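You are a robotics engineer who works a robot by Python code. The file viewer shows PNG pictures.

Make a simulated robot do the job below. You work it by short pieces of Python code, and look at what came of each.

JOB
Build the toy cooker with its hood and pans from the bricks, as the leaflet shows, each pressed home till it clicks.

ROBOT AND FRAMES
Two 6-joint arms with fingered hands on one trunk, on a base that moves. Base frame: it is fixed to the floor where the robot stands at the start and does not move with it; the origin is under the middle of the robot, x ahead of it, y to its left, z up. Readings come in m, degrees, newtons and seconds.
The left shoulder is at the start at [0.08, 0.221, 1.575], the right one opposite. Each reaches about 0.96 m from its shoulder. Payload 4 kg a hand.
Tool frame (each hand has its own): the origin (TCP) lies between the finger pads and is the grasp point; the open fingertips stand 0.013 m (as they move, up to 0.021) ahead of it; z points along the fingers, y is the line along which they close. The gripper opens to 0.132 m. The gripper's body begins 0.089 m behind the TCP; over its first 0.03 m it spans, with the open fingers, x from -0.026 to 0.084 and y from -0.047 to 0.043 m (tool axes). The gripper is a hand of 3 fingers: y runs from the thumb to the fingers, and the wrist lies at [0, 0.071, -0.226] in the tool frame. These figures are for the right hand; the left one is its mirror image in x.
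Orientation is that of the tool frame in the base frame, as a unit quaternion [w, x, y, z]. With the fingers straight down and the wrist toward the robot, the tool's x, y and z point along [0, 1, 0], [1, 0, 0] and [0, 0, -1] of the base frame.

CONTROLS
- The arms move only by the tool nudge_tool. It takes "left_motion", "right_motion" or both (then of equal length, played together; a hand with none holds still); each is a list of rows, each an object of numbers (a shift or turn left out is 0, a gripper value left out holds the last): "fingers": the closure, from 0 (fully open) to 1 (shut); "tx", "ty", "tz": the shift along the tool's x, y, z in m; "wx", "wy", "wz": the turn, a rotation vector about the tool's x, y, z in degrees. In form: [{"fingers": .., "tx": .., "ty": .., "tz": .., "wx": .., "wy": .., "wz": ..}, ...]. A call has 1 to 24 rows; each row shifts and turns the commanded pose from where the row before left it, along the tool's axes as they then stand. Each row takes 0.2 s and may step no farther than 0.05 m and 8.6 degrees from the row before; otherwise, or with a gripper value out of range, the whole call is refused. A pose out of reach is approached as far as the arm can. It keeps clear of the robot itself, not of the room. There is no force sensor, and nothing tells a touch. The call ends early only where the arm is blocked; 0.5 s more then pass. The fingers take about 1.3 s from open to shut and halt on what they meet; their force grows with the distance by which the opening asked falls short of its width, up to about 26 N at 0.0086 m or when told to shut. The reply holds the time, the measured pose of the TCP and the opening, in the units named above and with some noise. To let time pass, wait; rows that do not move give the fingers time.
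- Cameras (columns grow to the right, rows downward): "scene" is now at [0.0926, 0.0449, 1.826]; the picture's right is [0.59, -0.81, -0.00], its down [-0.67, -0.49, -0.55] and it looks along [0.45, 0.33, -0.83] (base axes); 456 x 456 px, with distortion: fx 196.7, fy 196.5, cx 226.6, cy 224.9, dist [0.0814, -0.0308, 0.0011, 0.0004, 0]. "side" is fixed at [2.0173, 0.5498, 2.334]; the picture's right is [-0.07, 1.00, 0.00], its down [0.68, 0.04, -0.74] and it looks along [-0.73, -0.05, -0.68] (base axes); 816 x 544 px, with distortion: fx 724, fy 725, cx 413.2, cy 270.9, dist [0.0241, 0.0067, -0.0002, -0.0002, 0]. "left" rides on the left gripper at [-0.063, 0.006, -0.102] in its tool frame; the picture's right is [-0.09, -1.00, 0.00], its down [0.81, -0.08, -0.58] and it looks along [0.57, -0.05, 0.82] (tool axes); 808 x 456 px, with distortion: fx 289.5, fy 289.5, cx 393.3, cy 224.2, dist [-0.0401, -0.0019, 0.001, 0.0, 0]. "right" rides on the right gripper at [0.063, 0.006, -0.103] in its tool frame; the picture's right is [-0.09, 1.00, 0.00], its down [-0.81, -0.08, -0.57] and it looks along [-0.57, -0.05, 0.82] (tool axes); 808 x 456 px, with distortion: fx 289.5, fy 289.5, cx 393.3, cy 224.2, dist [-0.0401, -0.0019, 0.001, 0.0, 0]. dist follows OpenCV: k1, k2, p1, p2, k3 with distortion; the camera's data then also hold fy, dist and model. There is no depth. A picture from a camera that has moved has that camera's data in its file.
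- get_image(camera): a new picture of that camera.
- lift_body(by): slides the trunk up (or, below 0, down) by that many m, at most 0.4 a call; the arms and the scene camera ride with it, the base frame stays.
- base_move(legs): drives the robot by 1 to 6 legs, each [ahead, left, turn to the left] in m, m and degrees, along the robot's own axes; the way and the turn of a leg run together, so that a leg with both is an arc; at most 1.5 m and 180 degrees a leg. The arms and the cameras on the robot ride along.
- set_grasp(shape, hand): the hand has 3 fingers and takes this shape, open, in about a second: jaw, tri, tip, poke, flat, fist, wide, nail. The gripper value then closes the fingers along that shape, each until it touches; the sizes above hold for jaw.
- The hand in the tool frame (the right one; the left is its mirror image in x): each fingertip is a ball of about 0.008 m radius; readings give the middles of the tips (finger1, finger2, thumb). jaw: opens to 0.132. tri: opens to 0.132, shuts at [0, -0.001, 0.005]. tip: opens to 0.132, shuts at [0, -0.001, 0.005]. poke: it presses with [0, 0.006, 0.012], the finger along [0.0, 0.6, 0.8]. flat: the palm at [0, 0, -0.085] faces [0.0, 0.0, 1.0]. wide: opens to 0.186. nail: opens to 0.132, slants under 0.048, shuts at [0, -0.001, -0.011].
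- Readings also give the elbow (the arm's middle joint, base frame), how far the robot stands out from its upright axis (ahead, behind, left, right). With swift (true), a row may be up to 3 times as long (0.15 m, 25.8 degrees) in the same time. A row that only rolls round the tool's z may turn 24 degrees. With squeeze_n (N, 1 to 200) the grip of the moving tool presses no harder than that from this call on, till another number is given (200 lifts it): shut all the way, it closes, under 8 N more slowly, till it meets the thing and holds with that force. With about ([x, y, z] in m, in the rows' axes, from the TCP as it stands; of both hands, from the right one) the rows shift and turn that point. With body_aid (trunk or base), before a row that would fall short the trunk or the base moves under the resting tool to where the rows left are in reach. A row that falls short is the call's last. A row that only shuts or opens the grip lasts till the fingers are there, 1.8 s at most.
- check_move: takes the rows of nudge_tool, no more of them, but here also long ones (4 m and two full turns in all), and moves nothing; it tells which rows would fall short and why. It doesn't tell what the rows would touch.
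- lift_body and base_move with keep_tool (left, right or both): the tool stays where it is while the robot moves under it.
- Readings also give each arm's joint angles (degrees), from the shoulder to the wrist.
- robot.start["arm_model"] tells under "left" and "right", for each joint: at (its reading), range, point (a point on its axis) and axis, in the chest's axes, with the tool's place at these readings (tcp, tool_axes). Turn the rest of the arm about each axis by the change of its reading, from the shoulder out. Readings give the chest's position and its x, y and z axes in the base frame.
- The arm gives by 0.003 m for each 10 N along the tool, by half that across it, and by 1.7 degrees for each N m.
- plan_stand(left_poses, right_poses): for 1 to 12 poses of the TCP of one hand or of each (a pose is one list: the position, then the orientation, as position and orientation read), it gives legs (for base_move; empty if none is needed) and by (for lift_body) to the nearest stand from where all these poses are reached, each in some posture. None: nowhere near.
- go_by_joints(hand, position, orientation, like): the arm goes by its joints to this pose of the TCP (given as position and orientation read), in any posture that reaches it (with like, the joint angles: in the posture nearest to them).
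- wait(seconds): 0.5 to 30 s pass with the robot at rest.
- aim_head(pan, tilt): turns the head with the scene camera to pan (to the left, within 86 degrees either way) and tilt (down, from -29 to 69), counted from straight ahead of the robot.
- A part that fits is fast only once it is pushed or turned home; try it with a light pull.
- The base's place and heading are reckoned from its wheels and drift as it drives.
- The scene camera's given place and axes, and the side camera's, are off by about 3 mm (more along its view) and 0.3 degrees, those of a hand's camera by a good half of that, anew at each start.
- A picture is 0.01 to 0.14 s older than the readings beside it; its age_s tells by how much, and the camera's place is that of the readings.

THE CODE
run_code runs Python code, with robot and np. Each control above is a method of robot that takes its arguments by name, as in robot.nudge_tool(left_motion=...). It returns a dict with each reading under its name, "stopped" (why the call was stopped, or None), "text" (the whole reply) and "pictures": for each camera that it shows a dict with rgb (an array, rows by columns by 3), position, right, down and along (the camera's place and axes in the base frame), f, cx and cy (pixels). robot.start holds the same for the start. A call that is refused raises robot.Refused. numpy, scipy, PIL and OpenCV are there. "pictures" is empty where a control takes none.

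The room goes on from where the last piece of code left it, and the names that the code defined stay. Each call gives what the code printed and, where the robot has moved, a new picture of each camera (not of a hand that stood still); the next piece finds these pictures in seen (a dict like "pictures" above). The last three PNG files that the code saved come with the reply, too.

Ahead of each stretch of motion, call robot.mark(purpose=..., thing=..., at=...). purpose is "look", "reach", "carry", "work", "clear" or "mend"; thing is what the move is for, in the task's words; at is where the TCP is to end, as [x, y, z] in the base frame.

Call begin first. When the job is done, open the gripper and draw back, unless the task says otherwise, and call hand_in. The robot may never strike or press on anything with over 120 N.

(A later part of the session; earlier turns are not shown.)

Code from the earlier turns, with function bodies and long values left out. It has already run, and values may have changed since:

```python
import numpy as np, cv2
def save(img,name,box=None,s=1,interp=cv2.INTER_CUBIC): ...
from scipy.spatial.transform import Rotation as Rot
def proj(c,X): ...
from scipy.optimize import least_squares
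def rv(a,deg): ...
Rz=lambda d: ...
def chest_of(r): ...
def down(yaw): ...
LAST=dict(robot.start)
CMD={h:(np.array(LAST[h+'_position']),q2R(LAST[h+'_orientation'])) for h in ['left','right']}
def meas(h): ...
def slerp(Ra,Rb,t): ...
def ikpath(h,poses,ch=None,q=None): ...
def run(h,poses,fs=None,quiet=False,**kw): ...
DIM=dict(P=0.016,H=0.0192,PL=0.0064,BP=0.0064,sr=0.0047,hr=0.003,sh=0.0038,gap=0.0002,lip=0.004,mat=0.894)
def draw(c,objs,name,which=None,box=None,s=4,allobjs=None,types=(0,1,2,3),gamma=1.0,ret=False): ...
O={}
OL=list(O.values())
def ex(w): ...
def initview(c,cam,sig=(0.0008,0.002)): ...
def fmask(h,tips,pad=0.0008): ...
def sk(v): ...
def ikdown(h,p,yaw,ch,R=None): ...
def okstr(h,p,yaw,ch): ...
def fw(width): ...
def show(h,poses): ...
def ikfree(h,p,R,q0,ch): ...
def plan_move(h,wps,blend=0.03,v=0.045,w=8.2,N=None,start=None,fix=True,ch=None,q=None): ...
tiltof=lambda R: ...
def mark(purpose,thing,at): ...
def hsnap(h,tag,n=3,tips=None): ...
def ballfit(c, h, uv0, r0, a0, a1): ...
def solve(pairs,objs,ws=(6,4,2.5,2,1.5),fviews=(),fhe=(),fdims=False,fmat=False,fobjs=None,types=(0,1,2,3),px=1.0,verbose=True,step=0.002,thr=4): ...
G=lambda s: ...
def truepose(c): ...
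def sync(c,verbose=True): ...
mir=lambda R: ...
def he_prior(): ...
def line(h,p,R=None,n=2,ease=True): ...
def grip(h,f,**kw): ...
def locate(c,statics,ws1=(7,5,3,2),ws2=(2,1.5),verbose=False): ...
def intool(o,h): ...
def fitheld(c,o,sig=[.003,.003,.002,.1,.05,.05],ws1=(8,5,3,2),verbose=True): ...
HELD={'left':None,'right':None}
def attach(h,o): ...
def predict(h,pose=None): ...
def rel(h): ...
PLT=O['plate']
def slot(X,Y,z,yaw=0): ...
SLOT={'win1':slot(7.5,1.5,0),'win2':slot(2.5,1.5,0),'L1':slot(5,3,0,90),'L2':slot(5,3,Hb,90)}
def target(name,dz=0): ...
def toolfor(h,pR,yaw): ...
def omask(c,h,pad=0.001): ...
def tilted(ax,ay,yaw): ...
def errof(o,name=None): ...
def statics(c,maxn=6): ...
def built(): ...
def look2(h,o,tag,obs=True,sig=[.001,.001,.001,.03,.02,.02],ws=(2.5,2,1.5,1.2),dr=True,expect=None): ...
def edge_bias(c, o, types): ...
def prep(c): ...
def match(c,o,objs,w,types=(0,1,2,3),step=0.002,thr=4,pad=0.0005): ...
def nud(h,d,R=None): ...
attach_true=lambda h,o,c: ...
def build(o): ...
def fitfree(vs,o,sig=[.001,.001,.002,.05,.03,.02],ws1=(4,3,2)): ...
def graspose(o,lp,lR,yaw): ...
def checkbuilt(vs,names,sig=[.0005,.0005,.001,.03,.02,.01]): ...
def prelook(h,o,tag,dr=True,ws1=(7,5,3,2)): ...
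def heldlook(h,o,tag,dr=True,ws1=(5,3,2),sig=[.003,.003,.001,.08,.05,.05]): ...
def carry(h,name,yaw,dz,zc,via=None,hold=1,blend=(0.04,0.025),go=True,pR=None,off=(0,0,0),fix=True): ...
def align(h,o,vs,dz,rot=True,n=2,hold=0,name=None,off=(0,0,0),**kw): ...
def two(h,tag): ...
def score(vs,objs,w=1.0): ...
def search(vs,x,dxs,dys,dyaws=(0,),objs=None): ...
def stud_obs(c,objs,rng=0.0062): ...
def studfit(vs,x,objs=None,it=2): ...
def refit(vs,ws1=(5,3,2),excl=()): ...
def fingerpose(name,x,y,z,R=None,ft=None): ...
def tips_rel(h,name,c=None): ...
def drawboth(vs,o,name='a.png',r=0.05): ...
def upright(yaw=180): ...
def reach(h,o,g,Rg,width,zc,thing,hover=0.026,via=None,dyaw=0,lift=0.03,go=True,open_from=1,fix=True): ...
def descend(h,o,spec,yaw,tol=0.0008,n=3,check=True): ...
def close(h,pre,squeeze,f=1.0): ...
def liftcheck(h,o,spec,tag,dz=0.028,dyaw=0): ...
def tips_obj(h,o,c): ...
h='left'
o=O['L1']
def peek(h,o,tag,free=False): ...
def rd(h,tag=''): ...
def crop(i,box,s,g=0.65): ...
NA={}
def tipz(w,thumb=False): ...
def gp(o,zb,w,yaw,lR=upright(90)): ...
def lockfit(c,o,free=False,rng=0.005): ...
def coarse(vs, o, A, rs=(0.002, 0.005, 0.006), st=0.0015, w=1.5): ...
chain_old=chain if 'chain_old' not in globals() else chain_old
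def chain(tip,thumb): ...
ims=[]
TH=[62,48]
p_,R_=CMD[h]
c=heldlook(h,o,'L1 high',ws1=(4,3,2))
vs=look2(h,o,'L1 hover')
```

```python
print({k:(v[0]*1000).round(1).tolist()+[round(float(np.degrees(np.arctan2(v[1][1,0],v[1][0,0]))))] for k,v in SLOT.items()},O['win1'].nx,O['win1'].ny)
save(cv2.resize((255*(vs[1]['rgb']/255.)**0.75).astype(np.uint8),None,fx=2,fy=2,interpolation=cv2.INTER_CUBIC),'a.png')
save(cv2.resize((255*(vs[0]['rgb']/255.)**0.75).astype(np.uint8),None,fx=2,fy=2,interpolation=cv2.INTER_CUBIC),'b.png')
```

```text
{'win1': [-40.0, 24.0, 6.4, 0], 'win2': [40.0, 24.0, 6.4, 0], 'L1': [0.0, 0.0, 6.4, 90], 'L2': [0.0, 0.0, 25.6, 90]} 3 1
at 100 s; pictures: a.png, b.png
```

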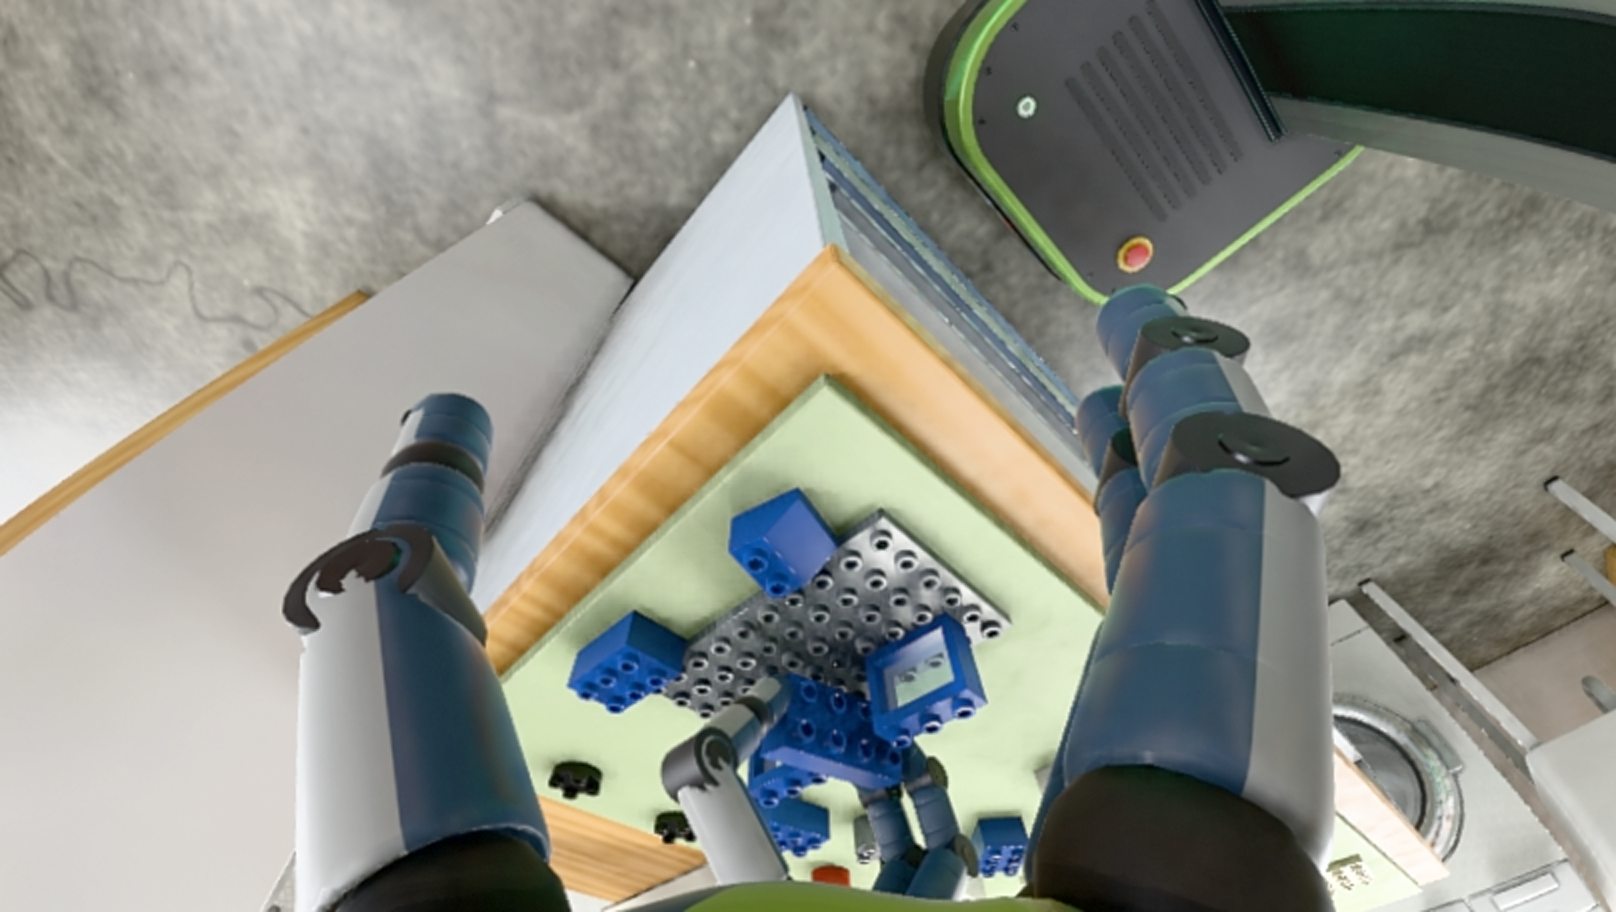

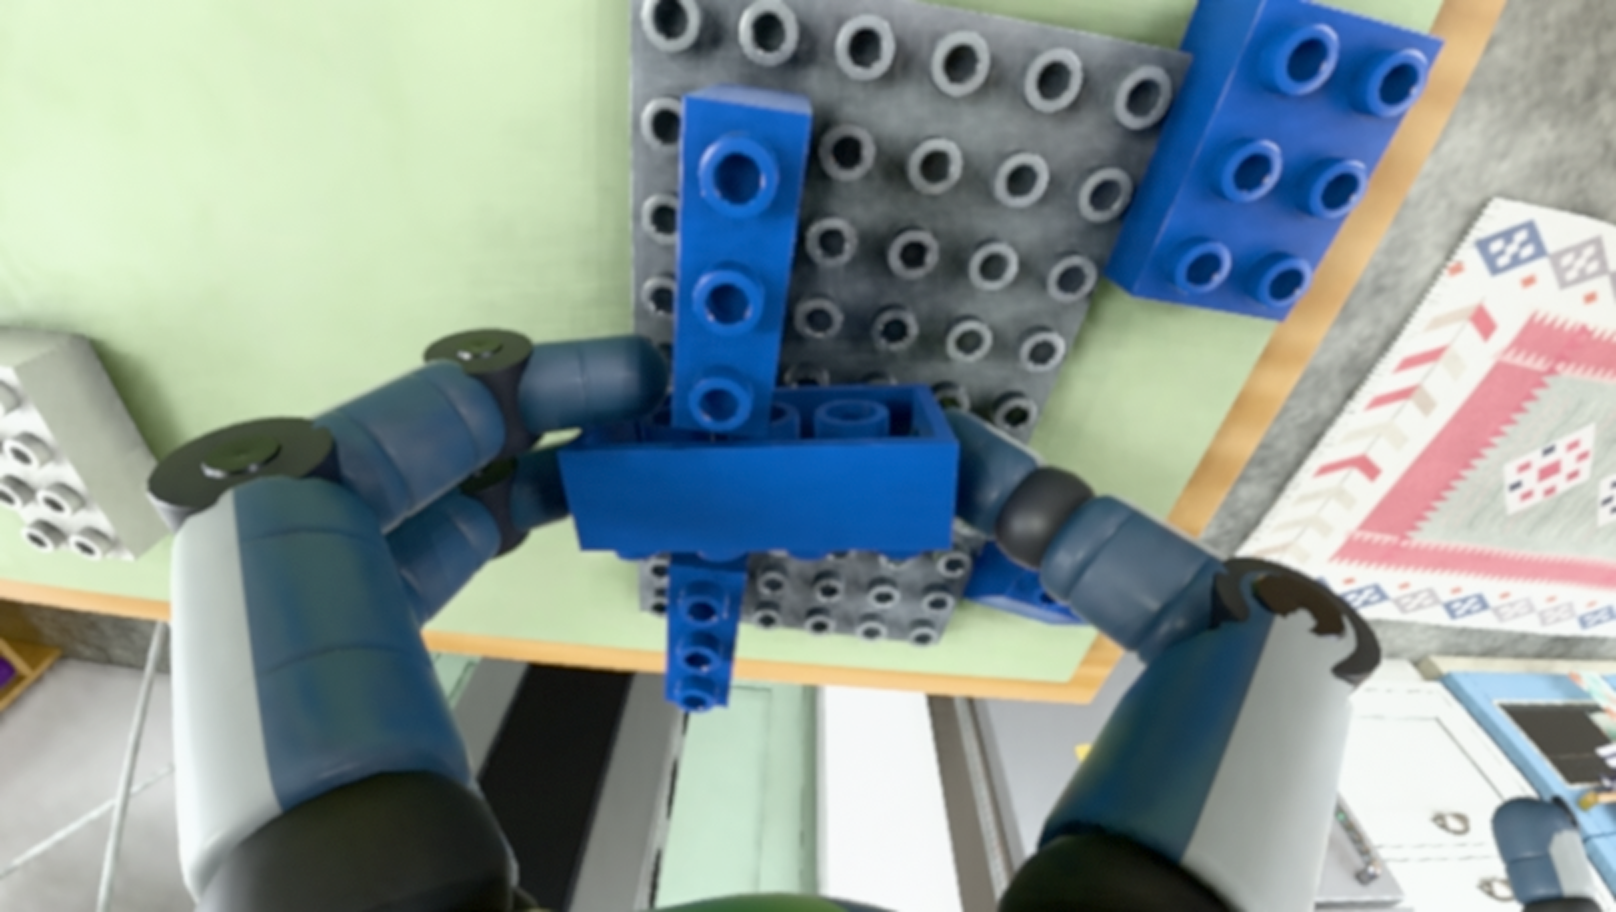

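```python
for v in vs: initview(v,v['cam'])
cL,cR=vs
X=np.array([[32,-16,0],[-32,-16,0],[32,-16,19.2],[-32,-16,19.2],[-32,16,0]])/1000;U=np.array([[560,450],[957,440],[580,549],[951,549],[928,385]])/2-0.25
R0=Rz(101)
f=lambda t:(proj(cL,X@(ex(t[3:])@R0).T+t[:3])-U).ravel()
s=least_squares(f,np.r_[0.65,0.135,0.92,R0[:,0]*-0.9]);o.p=s.x[:3];o.R=ex(s.x[3:])@R0;print(s.fun.round(1),o.p,np.degrees(Rot.from_matrix(R0.T@o.R).as_rotvec()))
search(vs,PLT,[-4,0,4],[-20,-16,-12],(0,),built())
search(vs,O['b1'],[0],[-20,-15,-10],(5,10))
search(vs,O['slopeR'],[-5,0,5],[0,8,16],(-10,0,10))
refit(vs,excl=())
for n in('b1','slopeR'): solve([(v,[O[n]]) for v in vs],OL,ws=(3,2,1.5),fobjs={O[n]:None});print(n,O[n].p,O[n].yaw)
fitfree(vs,o,[.002]*3+[.05]*3,(3,2));checkbuilt(vs,['win1','win2'],[.001,.001,.001,.05,.05,.02]);tips_obj(h,o,cL);tips_rel(h,'L1',cL)
print('corners rel slot',(np.array([PLT.R.T@(o.p+o.R@np.array([24,y,z])/1000-target('L1')[0]) for y,z in((-16,0),(-16,19.2),(16,19.2),(16,0))])*1000).round(1))
drawboth(vs,o,r=0.08)
```

```text
[-0.4 -0.5 -0.   0.2  0.5  0.4 -0.  -0.1 -0.   0. ] [0.654  0.1403 0.9249] [-77.0326  -4.7766   9.7823]
search plate 0.62 [0.6429 0.1219 0.8913] 9.5
search b1 0.74 [0.7171 0.0684 0.8913] 9.3
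search slopeR 0.75 [0.6093 0.0478 0.8913] 174.8
plate [0.643  0.1211 0.8913] 8.9 score 0.70
L1 hover/b1:206/206 0.31 | L1 hover obs/b1:256/259 0.23 |
b1 [0.7171 0.0684 0.8913] 9.039636838363787
L1 hover/slopeR:57/58 0.22 | L1 hover obs/slopeR:158/160 0.17 |
slopeR [0.6094 0.048  0.8913] 175.58953009869992
L1 hover/L1:88/98 0.20 | L1 hover obs/L1:172/178 0.17 |
ERR L1 (array([14.75, 17.21, 28.22]), array([  6.75, -78.52,  10.46])) sd [0.18 0.18 0.16] plate [0.6429 0.1211 0.8913] 8.86
check win1 (array([-0.25, -0.23,  0.02]), array([-0.47,  0.22, -0.2 ])) sd z 0.12
check win2 (array([-0.08,  0.39,  0.26]), array([ 0.95,  0.16, -0.19])) sd z 0.18
tips in brick frame [array([22.9, -3.1, -8.4]), array([35. ,  3.4, 13.1]), array([-35.7,   5.2,  11.9])] tool-cmd [ 3.4  1.  -0.7]
tips rel slot [array([18.9, 41.4, 29.1]), array([-5.4, 48.9, 26.7]), array([  9.4, -20.4,  26.2])]
corners rel slot [[ 13.   41.7  43.4]
 [ -5.5  38.1  47.1]
 [-11.5  36.1  15.8]
 [  7.   39.8  12. ]]
at 100 s; pictures: a.png
```

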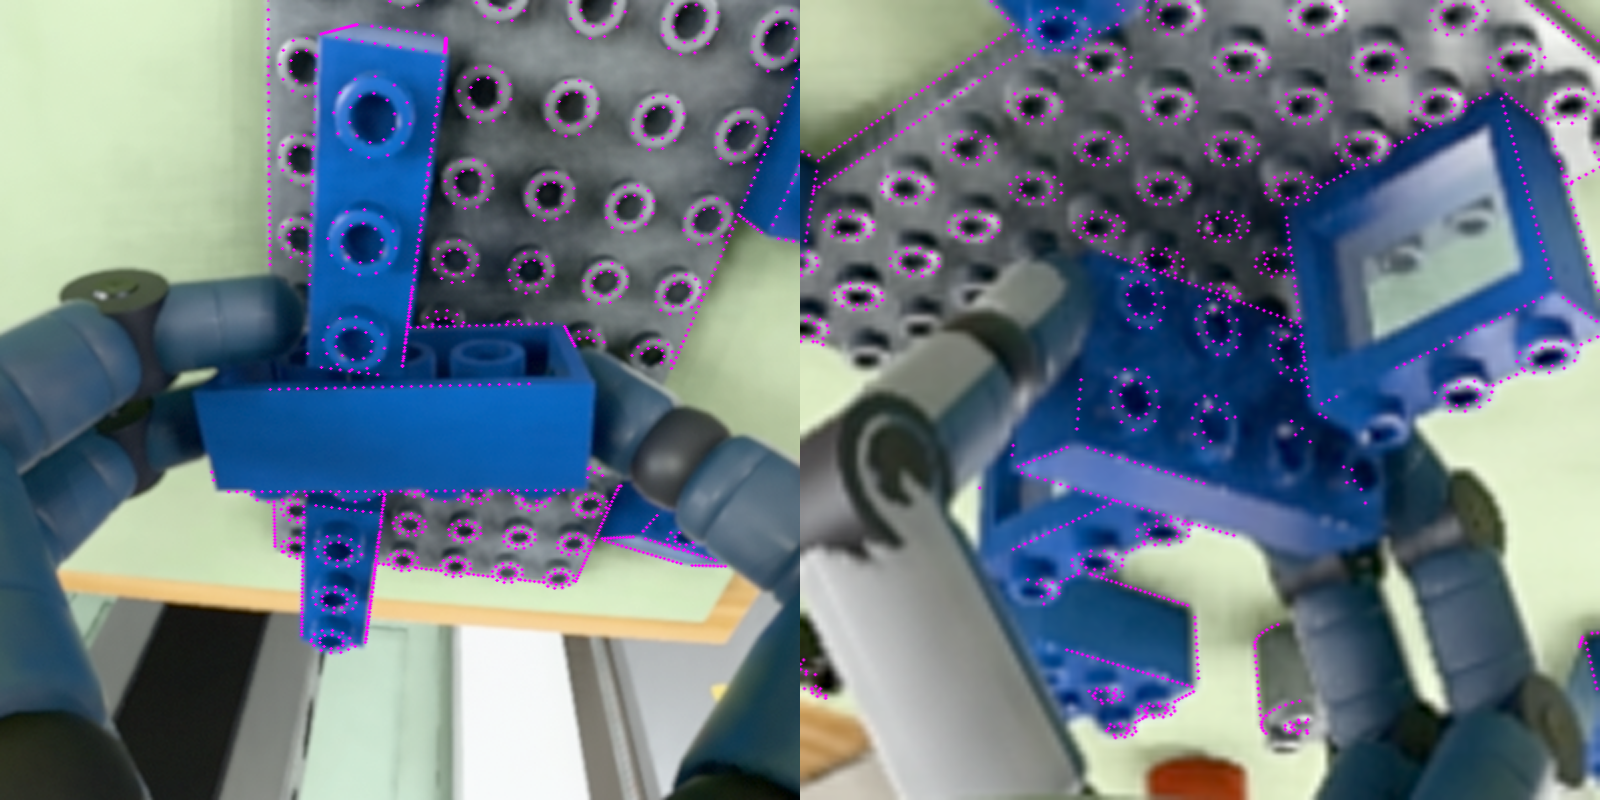

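```python
ch=chest_of(LAST);print(ch[0])
for nm,p in (('plate low',PLT.p+[0,0,0.012]),('plate high',PLT.p+[0,0,0.08]),('spot',np.array([0.62,0.24,0.90])),('L2',O['L2'].p+[0,0,0.008])):
    for hh in('left','right'): print(nm,hh,' '.join(okstr(hh,p,y,ch) for y in (9,99,189,234,279)))
attach_true(h,o,cL);lp,lR=HELD[h][1:]
for yb in (100,130,160,190):
    Rb=Rz(yb)@rv([1,0,0],-38);Rh=Rb@lR.T;pb=np.array([0.61,0.24,DIM['mat']+0.016]);ph=pb-Rh@lp
    q,e=ikdown(h,ph,yb,ch,Rh);print(yb,'tool z',Rh[:,2].round(2),'y',Rh[:,1].round(2),q.round(0),round(e,4))
for dy in (0,-0.05,-0.1,-0.15):
  for dz in (0,-0.04,-0.08):
    c2=(ch[0]+ch[1]@[0,dy,dz],ch[1]);print(dy,dz,okstr('left',PLT.p+[0,0,0.012],279,c2),okstr('left',O['L2'].p+[0,0,0.008],195,c2),okstr('left',O['slopeL'].p+[0,0,0.008],167,c2),okstr('right',PLT.p+[0,0,0.012],279,c2),okstr('right',PLT.p+[0,0,0.1],279,c2))
```

```text
[0.1325 0.2375 1.5746]
plate low left    9[ 29, -83, 143]X   99[ 22,-115, 149]X  189[ 22,-115,-148]X  234[ 22,-101,-133]X  279[ 26, -79,-160]X
plate low right    9[  2, 108,   4]X   99[ 27,-115,-131]X  189[ 22,-115,-172]X  234[ 22,-115, 155]X  279[  2,-115, 151]X
plate high left    9[  2,-100, 149]X   99[ 22,-115, 148]X  189[ 22,-115,-146]X  234[ 25,-105,-127]X  279[ 29, -82,-155]X
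plate high right    9[  7, 109,   5]X   99[  2,-115,-143]X  189[ 22,-115,-172]X  234[ 22,-115, 151]X  279[  2,-115, 145]X
spot left    9[ 22, -93, 152]X   99[ 22,-115, 147]X  189[ 22,-115,-155]X  234[ 10,-115,-132]X  279[ 10, -98,-154]X
spot right    9[  5, 102,  -3]X   99[ 22,-112,-133]X  189[ 22,-115,-166]X  234[ 22,-115, 162]X  279[  3,-112, 152]X
L2 left    9[ 22, -80,-165]X   99[ 22, -93, 138]X  189[ 22,-115, 155]X  234[ 22,-115,-167]X  279[ 22,-115,-143]X
L2 right    9[ 23, -48, 164]X   99[ 22, -56,-162]X  189[ 22,-115,-136]X  234[ 22,-115,-165]X  279[ 22,-115, 152]X
100 tool z [-0.64 -0.05 -0.77] y [-0.01  1.   -0.05] [-27.  39.   0.  22.  49. -89. 105.] 0.0607
130 tool z [-0.53 -0.36 -0.77] y [-0.51  0.86 -0.05] [-22.  36.   0.  23.  62. -69. 115.] 0.0128
160 tool z [-0.28 -0.58 -0.77] y [-0.87  0.49 -0.05] [-22.  17.   0.  52.  63. -51. 140.] 0.0
190 tool z [ 0.05 -0.64 -0.77] y [-1.   -0.01 -0.05] [ -26.    5.    0.   69.   44.  -26. -172.] 0.0565
0 0  279[ 26, -79,-160]X  195[ 22,-115, 159]X  167[ 22,-115, 147]X  279[  2,-115, 151]X  279[  2,-115, 143]X
0 -0.04  279[ 27, -81,-158]X  195[ 22,-115, 159]X  167[ 22,-115, 146]X  279[  2,-115, 148]X  279[  5,-115, 135]X
0 -0.08  279[ 30, -82,-153]X  195[ 22,-115, 158]X  167[ 22,-115, 146]X  279[  2,-115, 144]X  279[  9,-115, 128]X
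-0.05 0  279[ 22, -85,-158]X  195[ 22,-115, 156]X  167[ 22,-115, 144]X  279[ 22,-115, 141]X  279[ 27,-113, 126]X
-0.05 -0.04  279[ 22, -88,-156]X  195[ 22,-115, 156]X  167[ 22,-115, 144]X  279[ 23,-115, 136]X  279[ 30,-111, 117]X
-0.05 -0.08  279[ 25, -89,-154]X  195[ 22,-115, 155]X  167[ 22,-115, 143]X  279[ 26,-113, 128]X  279[  2,-115, 133]X
-0.1 0  279[ 22, -90,-155]X  195[ 22,-115, 154]X  167[ 22,-115, 142]X  279[  7,-114, 147]X  279[ 25,-114, 126]X
-0.1 -0.04  279[ 22, -93,-153]X  195[ 22,-115, 153]X  167[ 22,-115, 141]X  279[  9,-115, 138]X  279[ 22,-115, 128]X
-0.1 -0.08  279[ 22, -95,-151]X  195[ 22,-115, 153]X  167[ 22,-115, 140]X  279[  8,-115, 134]X  279[ 22,-114, 122]X
-0.15 0  279[  7,-100,-157]X  195[ 22,-115, 151]X  167[ 22,-115, 139]X  279[  2,-111, 154]X  279[  2,-114, 146]X
-0.15 -0.04  279[ 11,-103,-148]X  195[ 22,-115, 151]X  167[ 22,-115, 138]X  279[  2,-112, 152]X  279[  4,-115, 138]X
-0.15 -0.08  279[ 22,-101,-148]X  195[ 22,-115, 150]X  167[ 22,-115, 137]X  279[  2,-114, 148]X  279[  6,-115, 128]X
at 100 s; pictures: none, as the robot has not moved
```

```python
R0=np.array([[0,1.,0],[1,0,0],[0,0,-1]])
import types as _t, dis as _dis
used=set()
def _names(co):
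    for ins in _dis.get_instructions(co):
        if ins.opname=='LOAD_GLOBAL': used.add(ins.argval)
    for k in co.co_consts:
        if isinstance(k,_t.CodeType): _names(k)
for k,v in list(globals().items()):
    if isinstance(v,_t.FunctionType) and v.__globals__ is globals(): _names(v.__code__)
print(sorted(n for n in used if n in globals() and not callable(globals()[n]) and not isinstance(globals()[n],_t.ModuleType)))
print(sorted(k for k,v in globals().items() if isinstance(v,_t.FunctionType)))
for nm,p in (('plate low',PLT.p+[0,0,0.012]),('plate high',PLT.p+[0,0,0.08]),('spot',np.array([0.62,0.24,0.90])),('L2',O['L2'].p+[0,0,0.008])):
    for hh in('left','right'): print(nm,hh,' '.join(okstr(hh,p,y,ch) for y in (9,99,189,234,279)))
for dy in (0,-0.05,-0.1,-0.15):
  for dz in (0,-0.05):
    c2=(ch[0]+ch[1]@[0,dy,dz],ch[1]);print(dy,dz,okstr('left',PLT.p+[0,0,0.012],279,c2),okstr('left',O['L2'].p+[0,0,0.008],195,c2),okstr('left',O['slopeL'].p+[0,0,0.008],167,c2),okstr('right',PLT.p+[0,0,0.012],279,c2),okstr('right',PLT.p+[0,0,0.1],279,c2))
```

```text
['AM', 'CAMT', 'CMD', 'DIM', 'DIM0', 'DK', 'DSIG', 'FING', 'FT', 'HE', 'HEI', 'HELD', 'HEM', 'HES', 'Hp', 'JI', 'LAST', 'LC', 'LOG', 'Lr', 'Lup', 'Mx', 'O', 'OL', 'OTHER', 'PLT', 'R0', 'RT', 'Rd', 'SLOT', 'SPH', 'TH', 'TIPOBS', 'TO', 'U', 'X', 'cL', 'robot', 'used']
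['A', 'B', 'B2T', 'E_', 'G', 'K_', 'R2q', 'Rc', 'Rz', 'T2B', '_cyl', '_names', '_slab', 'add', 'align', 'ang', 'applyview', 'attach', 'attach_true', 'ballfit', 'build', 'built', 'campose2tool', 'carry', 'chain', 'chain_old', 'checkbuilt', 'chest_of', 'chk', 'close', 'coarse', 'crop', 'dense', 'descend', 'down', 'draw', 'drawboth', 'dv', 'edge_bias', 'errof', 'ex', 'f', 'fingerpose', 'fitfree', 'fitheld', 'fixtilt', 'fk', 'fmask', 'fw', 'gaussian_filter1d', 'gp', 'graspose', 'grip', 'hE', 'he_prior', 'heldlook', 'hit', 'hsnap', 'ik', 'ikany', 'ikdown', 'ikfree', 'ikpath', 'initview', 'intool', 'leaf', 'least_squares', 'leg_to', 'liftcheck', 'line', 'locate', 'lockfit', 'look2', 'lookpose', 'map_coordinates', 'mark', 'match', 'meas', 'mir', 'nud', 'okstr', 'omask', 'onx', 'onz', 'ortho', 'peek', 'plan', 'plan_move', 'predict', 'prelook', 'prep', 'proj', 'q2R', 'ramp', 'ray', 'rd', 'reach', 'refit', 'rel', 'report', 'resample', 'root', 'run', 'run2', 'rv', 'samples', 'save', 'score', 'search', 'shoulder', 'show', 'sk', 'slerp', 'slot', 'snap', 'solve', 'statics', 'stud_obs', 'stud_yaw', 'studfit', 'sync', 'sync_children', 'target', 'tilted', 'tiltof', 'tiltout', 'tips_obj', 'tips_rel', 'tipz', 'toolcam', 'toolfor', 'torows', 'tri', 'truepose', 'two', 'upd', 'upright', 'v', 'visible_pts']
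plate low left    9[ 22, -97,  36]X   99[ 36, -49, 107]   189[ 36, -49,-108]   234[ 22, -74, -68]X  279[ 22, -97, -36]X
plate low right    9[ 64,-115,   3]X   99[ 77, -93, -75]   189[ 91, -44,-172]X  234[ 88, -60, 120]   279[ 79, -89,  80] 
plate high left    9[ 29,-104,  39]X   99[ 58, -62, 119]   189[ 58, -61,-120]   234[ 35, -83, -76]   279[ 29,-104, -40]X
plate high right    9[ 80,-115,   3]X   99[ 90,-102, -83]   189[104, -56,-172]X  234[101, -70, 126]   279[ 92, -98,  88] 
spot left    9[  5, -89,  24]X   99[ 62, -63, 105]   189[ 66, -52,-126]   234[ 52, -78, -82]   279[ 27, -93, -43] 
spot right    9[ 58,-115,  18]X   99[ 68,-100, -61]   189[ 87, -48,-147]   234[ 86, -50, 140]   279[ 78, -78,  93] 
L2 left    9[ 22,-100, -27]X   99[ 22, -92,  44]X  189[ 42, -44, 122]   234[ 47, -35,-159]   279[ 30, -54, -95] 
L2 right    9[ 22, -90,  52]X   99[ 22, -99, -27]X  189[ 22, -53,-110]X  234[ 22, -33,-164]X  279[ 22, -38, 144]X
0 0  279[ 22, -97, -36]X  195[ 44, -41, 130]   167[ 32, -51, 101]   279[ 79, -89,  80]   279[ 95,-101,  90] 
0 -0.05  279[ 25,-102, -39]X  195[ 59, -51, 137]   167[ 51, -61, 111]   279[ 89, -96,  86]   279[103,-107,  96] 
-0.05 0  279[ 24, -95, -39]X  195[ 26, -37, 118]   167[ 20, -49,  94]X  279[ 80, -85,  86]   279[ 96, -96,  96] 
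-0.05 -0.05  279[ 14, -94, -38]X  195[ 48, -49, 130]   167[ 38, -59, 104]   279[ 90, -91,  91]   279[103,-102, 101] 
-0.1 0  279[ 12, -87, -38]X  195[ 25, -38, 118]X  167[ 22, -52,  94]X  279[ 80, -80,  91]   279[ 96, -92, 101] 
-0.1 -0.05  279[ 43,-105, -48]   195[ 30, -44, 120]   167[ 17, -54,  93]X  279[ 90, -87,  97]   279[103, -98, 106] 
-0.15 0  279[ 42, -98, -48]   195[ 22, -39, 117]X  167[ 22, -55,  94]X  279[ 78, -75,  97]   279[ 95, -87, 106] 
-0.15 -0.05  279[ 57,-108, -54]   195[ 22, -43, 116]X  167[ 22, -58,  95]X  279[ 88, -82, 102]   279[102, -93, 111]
at 100 s; pictures: none, as the robot has not moved
```

```python
del f,X,U,s
def boxdist(P,ob):
    L=(np.atleast_2d(P)-ob.p)@ob.R;hh=ob.h()+DIM['sh']
    d=np.abs(L-[0,0,hh/2])-np.array([ob.nx*0.008,ob.ny*0.008,hh/2])
    return np.linalg.norm(np.maximum(d,0),axis=1)+np.minimum(d.max(1),0)
def handpts(h,tips):
    P=[];Rr=[];N=[]
    for i,t in enumerate(tips):
        pts,rs=chain(t,i==2)
        for j in range(3):
            for u in np.linspace(0,1,5): P.append(pts[j]*(1-u)+pts[j+1]*u);Rr.append(rs[j]*(1-u)+rs[j+1]*u if j else (rs[0] if u<0.7 else rs[1]));N.append('%s%d.%.2f'%('ffT'[i],j,u))
    sg=-1 if h=='left' else 1
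    for x in np.linspace(-0.026,0.084,6):
        for y in (-0.047,0,0.043): P.append([sg*x,y,-0.089]);Rr.append(0);N.append('body')
    return np.array(P),np.array(Rr),N
def clearance(h,poses,tips,skip=(),held=True,n=4,sub=3):
    P,Rr,N=handpts(h,tips)
    if held and HELD[h]:
        ob,lp_,lR_=HELD[h];skip=tuple(skip)+(ob,)
        C=np.array([[x,y,z] for x in np.linspace(-1,1,2*ob.nx+1)*(ob.nx*0.008-0.00012) for y in np.linspace(-1,1,2*ob.ny+1)*(ob.ny*0.008-0.00012) for z in (0,ob.h())])
        P=np.r_[P,C@lR_.T+lp_];Rr=np.r_[Rr,np.zeros(len(C))];N=N+['held']*len(C)
    ps=list(poses[:1])
    for a,b in zip(poses[:-1],poses[1:]): ps+=[(a[0]+(b[0]-a[0])*t,slerp(a[1],b[1],t)) for t in np.arange(1,sub+1)/sub]
    out={}
    for k,(p,R) in enumerate(ps):
        W=P@R.T+p
        for nm,d in [('mat',W[:,2]-DIM['mat']-Rr)]+[(x.name,boxdist(W,x)-Rr) for x in OL if x not in skip and x.state in('mat','built') and np.linalg.norm(x.p-p)<0.2]:
            i=d.argmin()
            if nm not in out or d[i]<out[nm][0]: out[nm]=(d[i],N[i],k/sub)
    print('clear mm:',' | '.join('%s %.1f %s@%.1f'%(k,v[0]*1000,v[1],v[2]) for k,v in sorted(out.items(),key=lambda a:a[1][0])[:n]));return out
for sp,yb in (((0.60,0.235),135),((0.60,0.235),145),((0.615,0.24),145),((0.58,0.225),130),((0.56,0.43),110),((0.56,0.43),130)):
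    Rb=Rz(yb)@rv([1,0,0],-42);Rh=Rb@lR.T;pb=np.r_[sp,DIM['mat']+0.018];ph=pb-Rh@lp
    q,e=ikdown(h,ph,yb,ch,Rh);print(sp,yb,q.round(0),round(e,4),'| right pick',okstr('right',np.r_[sp,0.90],yb+180,ch),okstr('right',np.r_[sp,0.94],yb+180,ch))
    clearance(h,[(ph,Rh)],LAST['left_fingertips'])
```

```text
(0.6, 0.235) 135 [-24.  28.   0.  37.  60. -65. 123.] 0.0 | right pick  315[ 74, -99,  66]   315[ 82,-104,  70] 
clear mm: mat 5.6 f0.0.00@0.0 | wh1 10.1 f1.0.75@0.0 | win2 18.4 T1.1.00@0.0 | plate 24.1 T0.0.75@0.0
(0.6, 0.235) 145 [-23.  22.   0.  47.  59. -60. 132.] 0.0 | right pick  325[ 71,-104,  58]   325[ 80,-110,  62] 
clear mm: mat 5.6 f0.0.00@0.0 | wh1 11.2 f1.0.75@0.0 | b3 24.8 body@0.0 | grey 25.4 body@0.0
(0.615, 0.24) 145 [-23.  25.   0.  42.  60. -59. 129.] 0.0 | right pick  325[ 68,-103,  57]   325[ 76,-109,  61] 
clear mm: mat 5.6 f0.0.00@0.0 | wh1 9.4 f1.0.75@0.0 | grey 14.7 body@0.0 | b3 15.9 body@0.0
(0.58, 0.225) 130 [-26.  27.   0.  40.  59. -68. 122.] 0.0 | right pick  310[ 79, -97,  70]   310[ 87,-103,  74] 
clear mm: mat 5.6 f0.0.00@0.0 | win1 11.6 T1.0.75@0.0 | win2 14.3 T1.1.00@0.0 | wh1 15.1 f1.1.00@0.0
(0.56, 0.43) 110 [ -6.  29.   0.  35.  45. -96.  98.] 0.0 | right pick  290[ 64, -66, 102]   290[ 73, -72, 107] 
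clear mm: mat 5.6 f0.0.00@0.0 | b3 14.0 body@0.0 | cream1 23.0 body@0.0 | wh1 25.2 T1.0.50@0.0
(0.56, 0.43) 130 [ -1.  20.   0.  50.  52. -89. 112.] 0.0 | right pick  310[ 57, -78,  85]   310[ 67, -84,  90] 
clear mm: mat 5.6 f0.0.00@0.0 | cream1 23.0 body@0.0 | b3 28.6 T1.0.75@0.0 | wh1 32.1 T1.0.25@0.0
at 100 s; pictures: none, as the robot has not moved
```

```python
sync(cL)
Rb=Rz(140)@rv([1,0,0],-40);Rh=Rb@lR.T;pb=np.r_[0.597,0.233,DIM['mat']+0.0185];ph=pb-Rh@lp
p_,R_=CMD[h]
w=[(p_+[0,0.002,0.05],R_),(np.r_[ph[:2]+[0.003,-0.005],p_[2]+0.04],Rh),(ph,Rh)]
pl=plan_move(h,w,blend=[0.012,0.02],v=0.03);pl.append(pl[-1]);Q=show(h,pl)
clearance(h,[CMD[h]]+pl,LAST['left_fingertips'],n=6);clearance(h,pl[2:],LAST['left_fingertips'],n=6)
_,E=ikpath(h,pl)
if E.max()<5e-4:
    mark('mend','long blue 2x4 brick',ph);run(h,pl);rd(h)
    predict(h,meas(h));c=heldlook(h,o,'L1 leaned',dr=False);tips_obj(h,o,c);print(o.p,o.R[:,2],o.R[:,0]);draw(c,OL,'a.png',box=(150,60,660,400),s=3,gamma=0.7)
```

```text
true-cmd mm [ 3.44  1.02 -0.73] deg [0.07 0.03 0.51] | true-meas [ 0.48 -1.02  0.01]
left 11 rows; max err 0.0000 q4 min 41 q6 min -67.9 q7 [117. 127.] bad rows [] z min 0.905
clear mm: win2 -0.3 held@0.3 | mat 5.8 f0.0.00@10.0 | win1 6.0 held@1.3 | plate 7.7 held@0.0 | wh1 10.8 f1.0.75@10.0 | b3 25.9 body@10.0
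clear mm: mat 5.8 f0.0.00@7.0 | wh1 10.8 f1.0.75@7.0 | win2 19.2 held@1.0 | win1 22.9 held@2.0 | plate 25.3 T0.0.75@7.0 | b3 25.9 body@7.0
left t=102.5 pos [0.59   0.2227 0.9041] err mm [-0.2  1.6 -0.7] rot err [ 0.2   0.12 -0.35] grip 0.0481 q [-23.6, 24.8, 0.0, 41.8, 61.0, -63.5, 127.3] chest z 1.5746 stopped None
 t 102.50 w 48.1 err(tool) [-1.1  1.4 -0.1] z above mat 12.8 [[-12.5, 30.4, -10.4], [11.9, 36.7, -9.3], [-0.1, -33.0, -11.7]]
L1 leaned/L1:103/109 0.15 |
moved [ 0.5 -1.3 -0.8] [0.9 0.  0.2]
true-cmd mm [ 0.36  0.54 -1.23] deg [ 0.2   0.02 -0.25] | true-meas [ 0.57 -1.06 -0.57]
L1 in tool mm [ -7.     4.26 -11.68] z-axis tilt [55.21 -8.07] yaw 80.83
tips in brick frame [array([25. , -2.5, -9.3]), array([35.1,  3.2, 13.1]), array([-35.6,   5.1,  11.9])] tool-cmd [0. 0. 0.]
[0.5974 0.2333 0.9083] [-0.4074 -0.4833  0.7749] [-0.7634  0.646   0.0015]
at 102 s; pictures: scene, left, side, a.png
```

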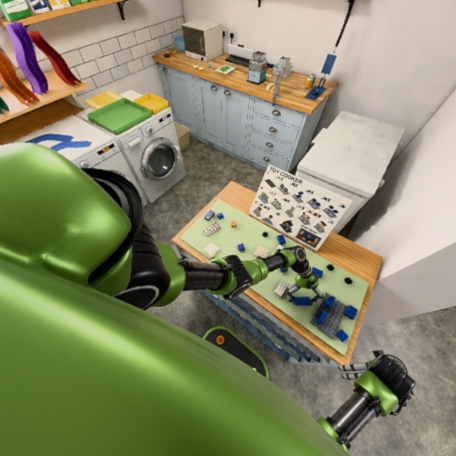

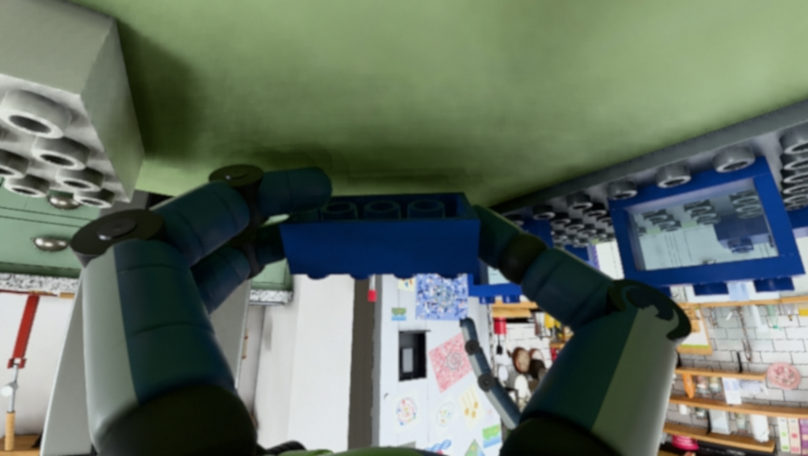

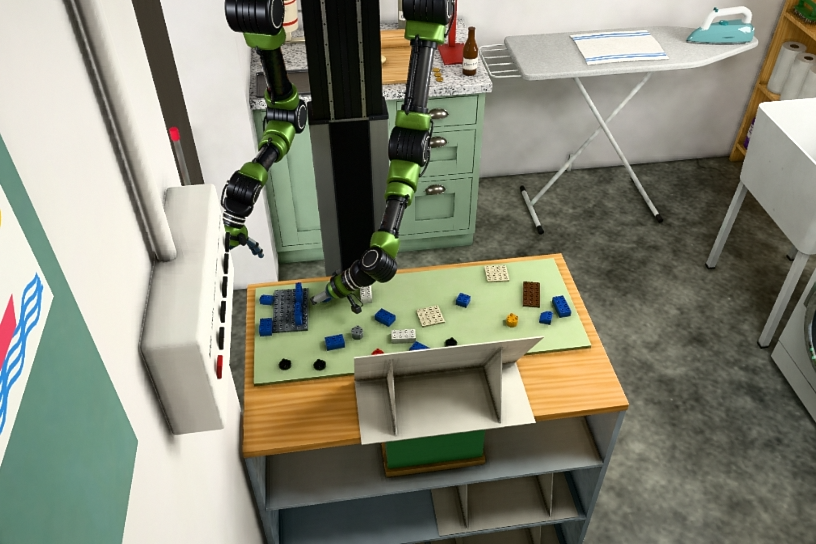

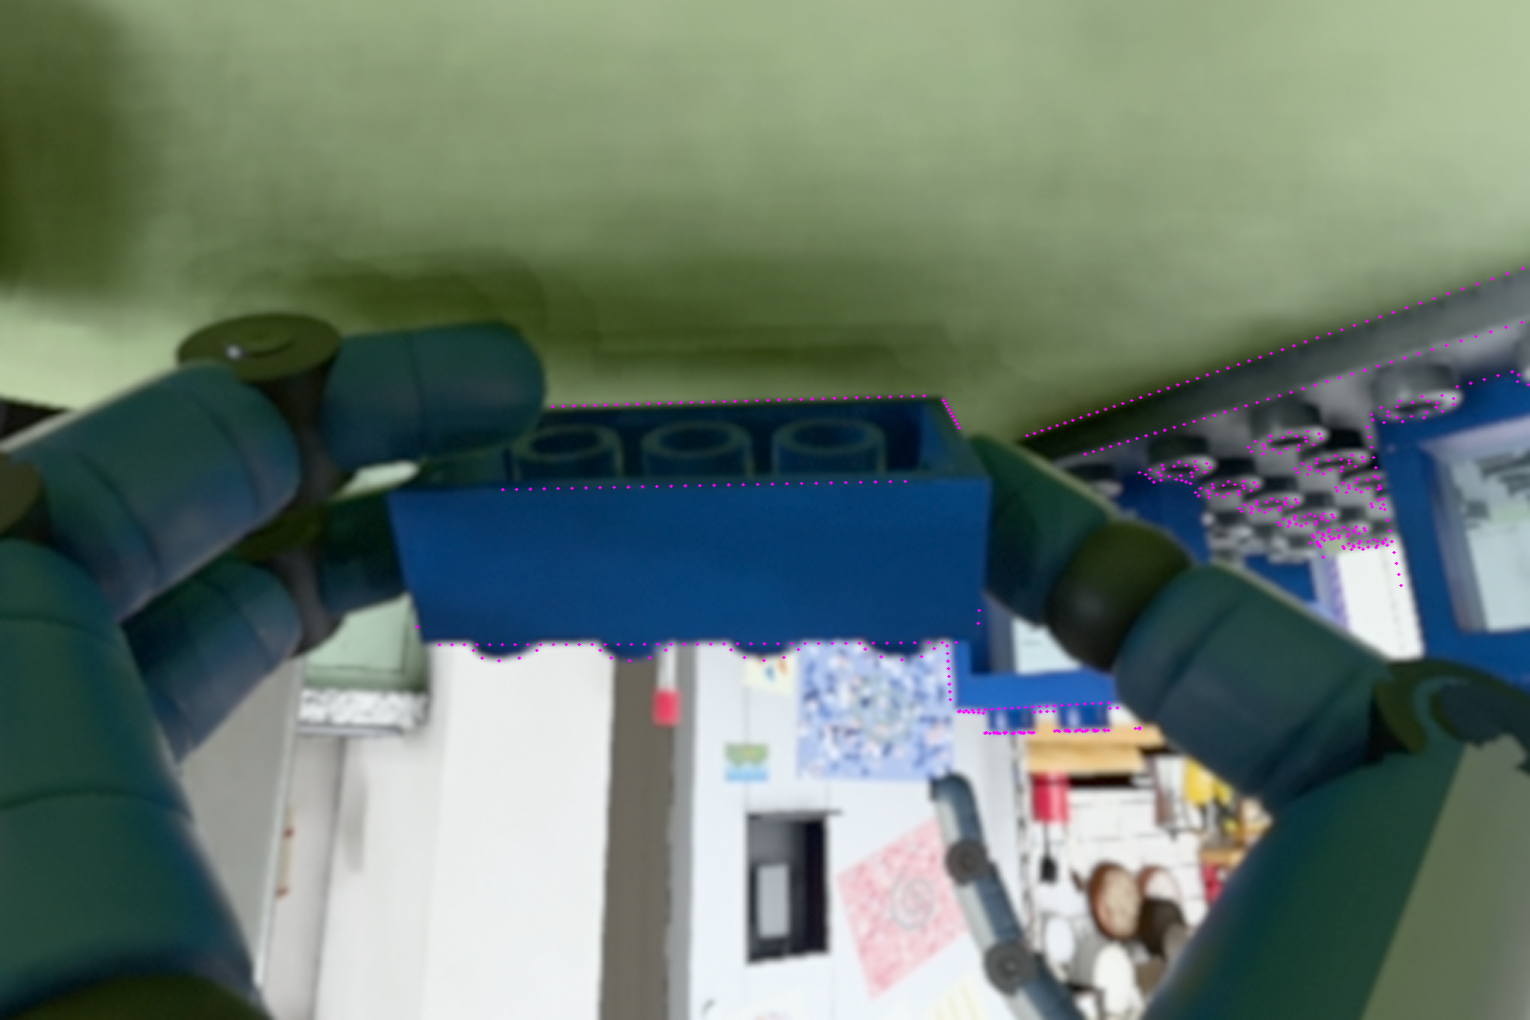

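```python
p_,R_=CMD[h];ws_=[0.055,0.060,0.065,0.070,0.074]
pl=[(p_-R_[:,2]*(tipz(w)+0.010),R_) for w in ws_]
mark('mend','long blue 2x4 brick',pl[-1][0])
run(h,pl,[fw(w) for w in ws_],quiet=True);rd(h,'open')
HELD[h]=None;o.state='mat';o.p=o.p+Rz(140)[:,1]*-0.004;o.p[2]=DIM['mat'];o.R=Rz(140)
c=hsnap(h,'L1 down');draw(c,OL,'a.png',box=(150,60,660,400),s=3,gamma=0.6)
```

```text
open t 104.00 w 74.1 err(tool) [1.5 0.4 0.3] z above mat 24.5 [[-12.0, 44.6, 5.2], [11.5, 46.3, 4.7], [-0.6, -46.1, 3.5]]
at 104 s; pictures: scene, left, side, a.png
```

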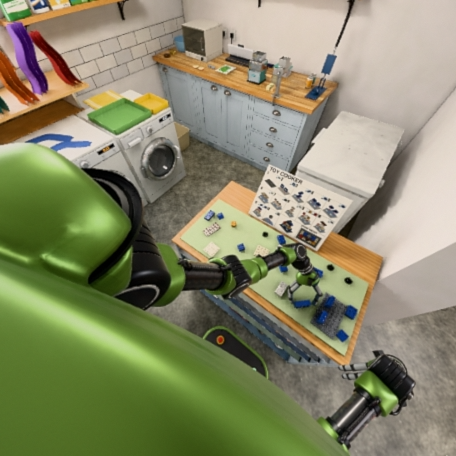

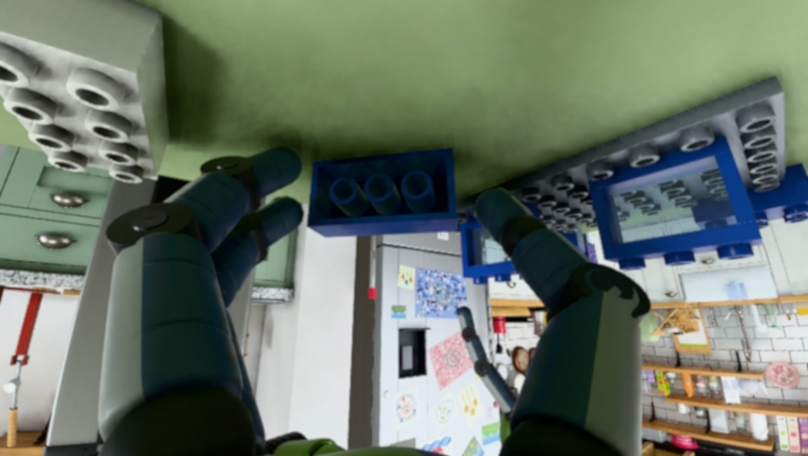

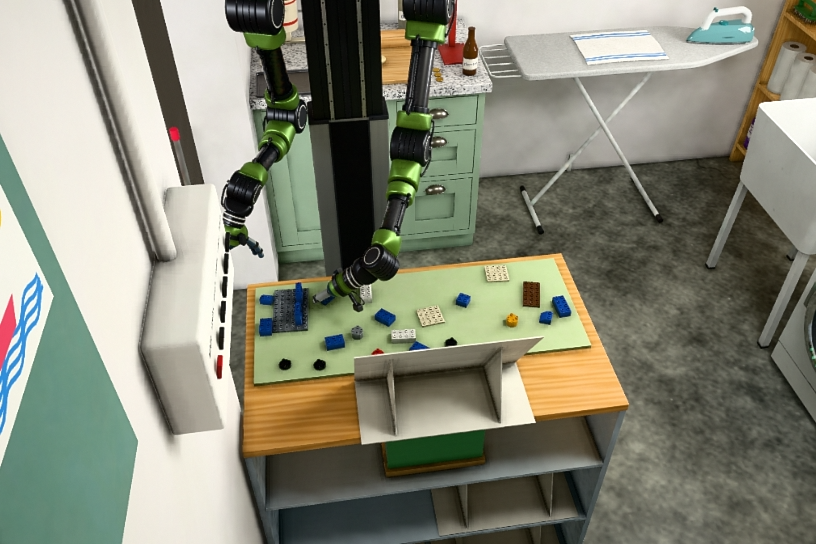

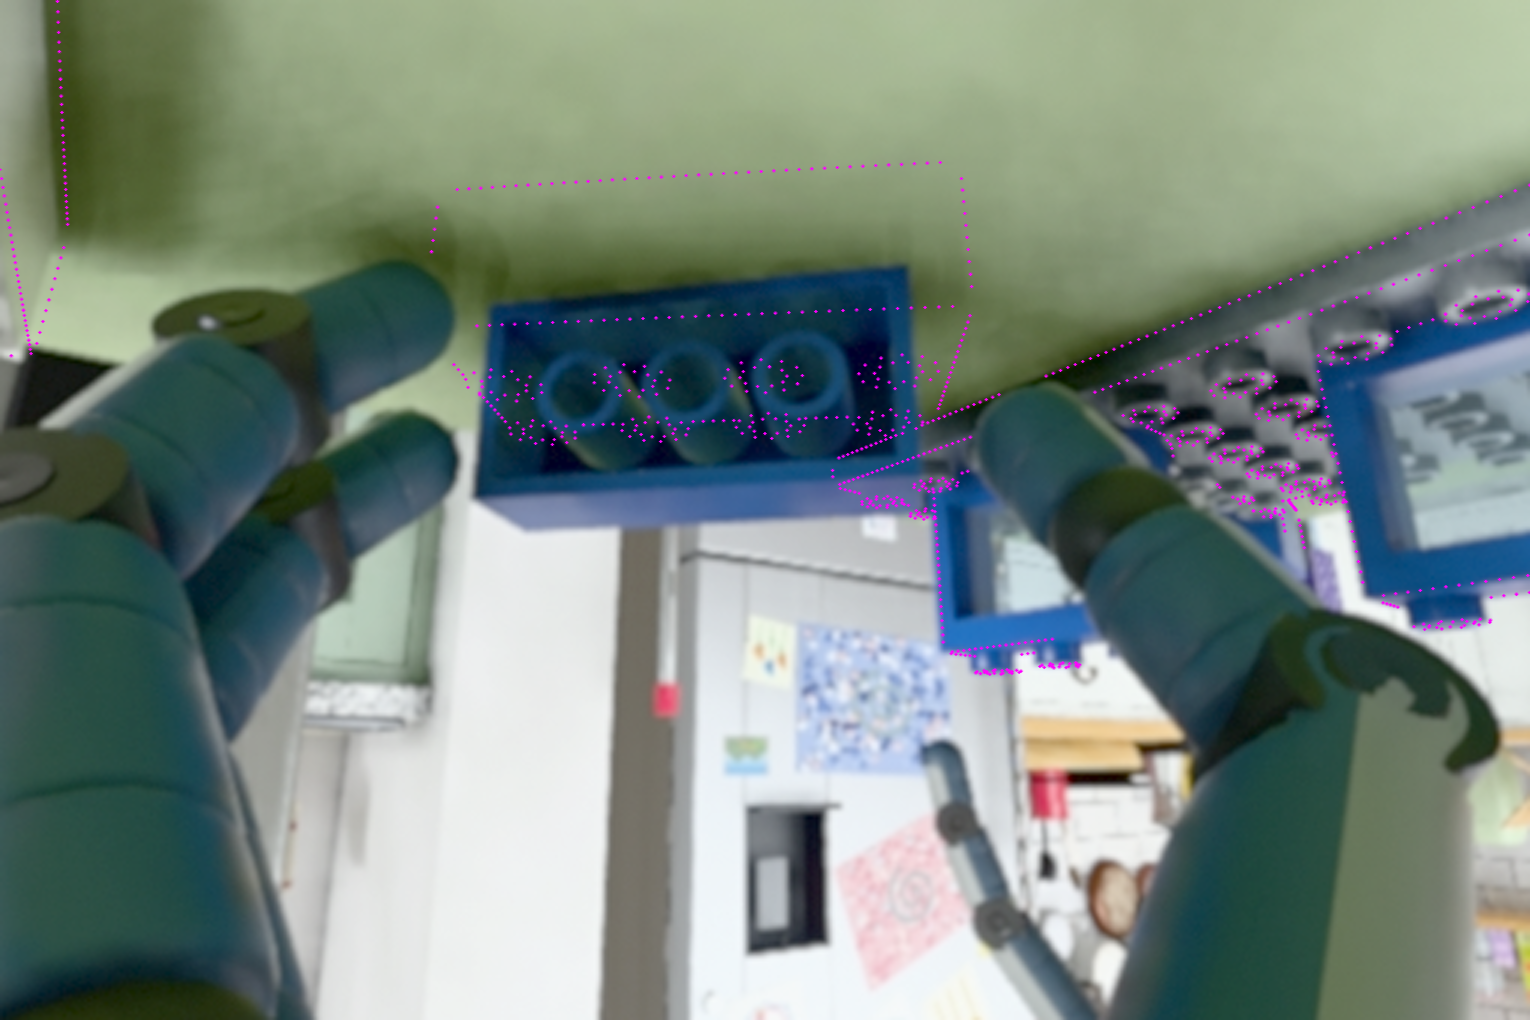

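```python
c['st']=[O['wh1']];locate(c,built()+c['st'])
Xc=np.array([[32,16,0],[-32,16,0],[32,-16,0],[-32,-16,0]])*[0.99625,0.9925,1]/1000;Uc=(np.array([[492,307],[906,267],[475,495],[920,474]])+0.5)/3-0.5+[150,60]
sol=least_squares(lambda t:(proj(c,Xc@(Rz(t[2])@rv([1,0,0],-90)).T+[t[0],t[1],DIM['mat']+0.0159])-Uc).ravel(),[0.59,0.22,135.]);print(sol.x,sol.fun.round(1))
o.p=np.r_[sol.x[:2],DIM['mat']+0.0159];o.R=Rz(sol.x[2])@rv([1,0,0],-90);ysd=sol.x[2];o.state='side'
print('stud direction',o.R[:,2].round(2));sync(c)
u_=-o.R[:,2];a_=o.R[:,0]
Rh=down(ysd);ft1=np.array([-0.012,0.018,0.0055])   # finger 1 at an opening of 20 mm, jaw-like
print('tool x',Rh[:,0].round(2),'push dir',u_.round(2))
def f1pose(s,z,ft): return (np.r_[(o.p+u_*s)[:2],DIM['mat']+z]-Rh@ft,Rh)
ftn=np.array([-0.012,0.013,-0.0115]);tipsn=[[-0.012,0.013,-0.0115],[0.012,0.013,-0.0115],[0,-0.014,-0.0115]]
for s_ in (-0.037,-0.005):
    print(okstr('left',f1pose(s_,0.028,ftn)[0],ysd,ch));clearance(h,[f1pose(s_,0.028,ftn)],tipsn,skip=(o,))
```

```text
[  0.5912   0.2302 146.0516] [-0.3  0.1  0.8 -0.8 -1.3  2.6  0.7  1.2]
stud direction [-0.56 -0.83  0.  ]
true-cmd mm [-0.68 -0.05  1.03] deg [ 0.02 -0.14 -0.19] | true-meas [0.72 0.51 0.38]
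tool x [-0.56 -0.83  0.  ] push dir [ 0.56  0.83 -0.  ]
 146[ 74, -43,-172]X
clear mm: win1 -3.8 T1.0.75@0.0 | plate 12.8 T0.0.00@0.0 | mat 18.8 T0.0.00@0.0 | win2 19.4 T1.1.00@0.0
 146[ 74, -43, 172]X
clear mm: win2 13.3 T1.1.00@0.0 | mat 18.8 T0.0.00@0.0 | win1 20.5 T1.0.75@0.0 | plate 29.1 T0.0.75@0.0
at 104 s; pictures: none, as the robot has not moved
```

```python
Rh=down(126);tp=LAST['left_fingertips'];ftT=np.array(tp[2])
def tpose(s,z): return (np.r_[(o.p+u_*s)[:2],DIM['mat']+z]-Rh@ftT,Rh)
p_,R_=CMD[h]
w=[(p_+[0,0,0.034],slerp(R_,Rh,0.3)),tpose(-0.040,0.056),tpose(-0.038,0.028)]
pl=plan_move(h,w,blend=[0.012,0.012],v=0.03)
push=[tpose(s_,z_) for s_,z_ in((-0.031,0.0275),(-0.024,0.0275),(-0.017,0.028),(-0.010,0.029),(-0.004,0.032))]
Q=show(h,pl+push)
o.state='mat';clearance(h,[CMD[h]]+pl,tp,n=5);o.state='side';clearance(h,push,tp,n=5)
_,E=ikpath(h,pl+push)
if E.max()<5e-4:
    mark('mend','long blue 2x4 brick',push[-1][0]);run(h,pl+push)
```

```text
left 12 rows; max err 0.0000 q4 min 54 q6 min -66.0 q7 [133. 140.] bad rows [] z min 0.922
clear mm: L1 2.3 f0.0.00@0.0 | mat 3.2 f0.0.00@0.0 | wh1 16.0 f1.0.25@0.0 | plate 18.4 T0.0.00@0.0 | b3 25.5 body@0.0
clear mm: wh1 -4.3 f0.0.00@3.0 | mat 17.6 f0.0.00@0.0 | plate 38.9 T0.0.00@0.0 | win1 44.0 T1.0.50@0.0 | win2 74.7 T1.1.00@1.0
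left t=106.8 pos [0.56   0.2648 0.9272] err mm [-1.4  0.9  0.4] rot err [-0.44 -0.14  0.  ] grip 0.0741 q [-34.6, 0.9, 0.0, 87.4, 24.3, -54.9, 140.6] chest z 1.5751 stopped None
at 107 s; pictures: scene, left, side
```

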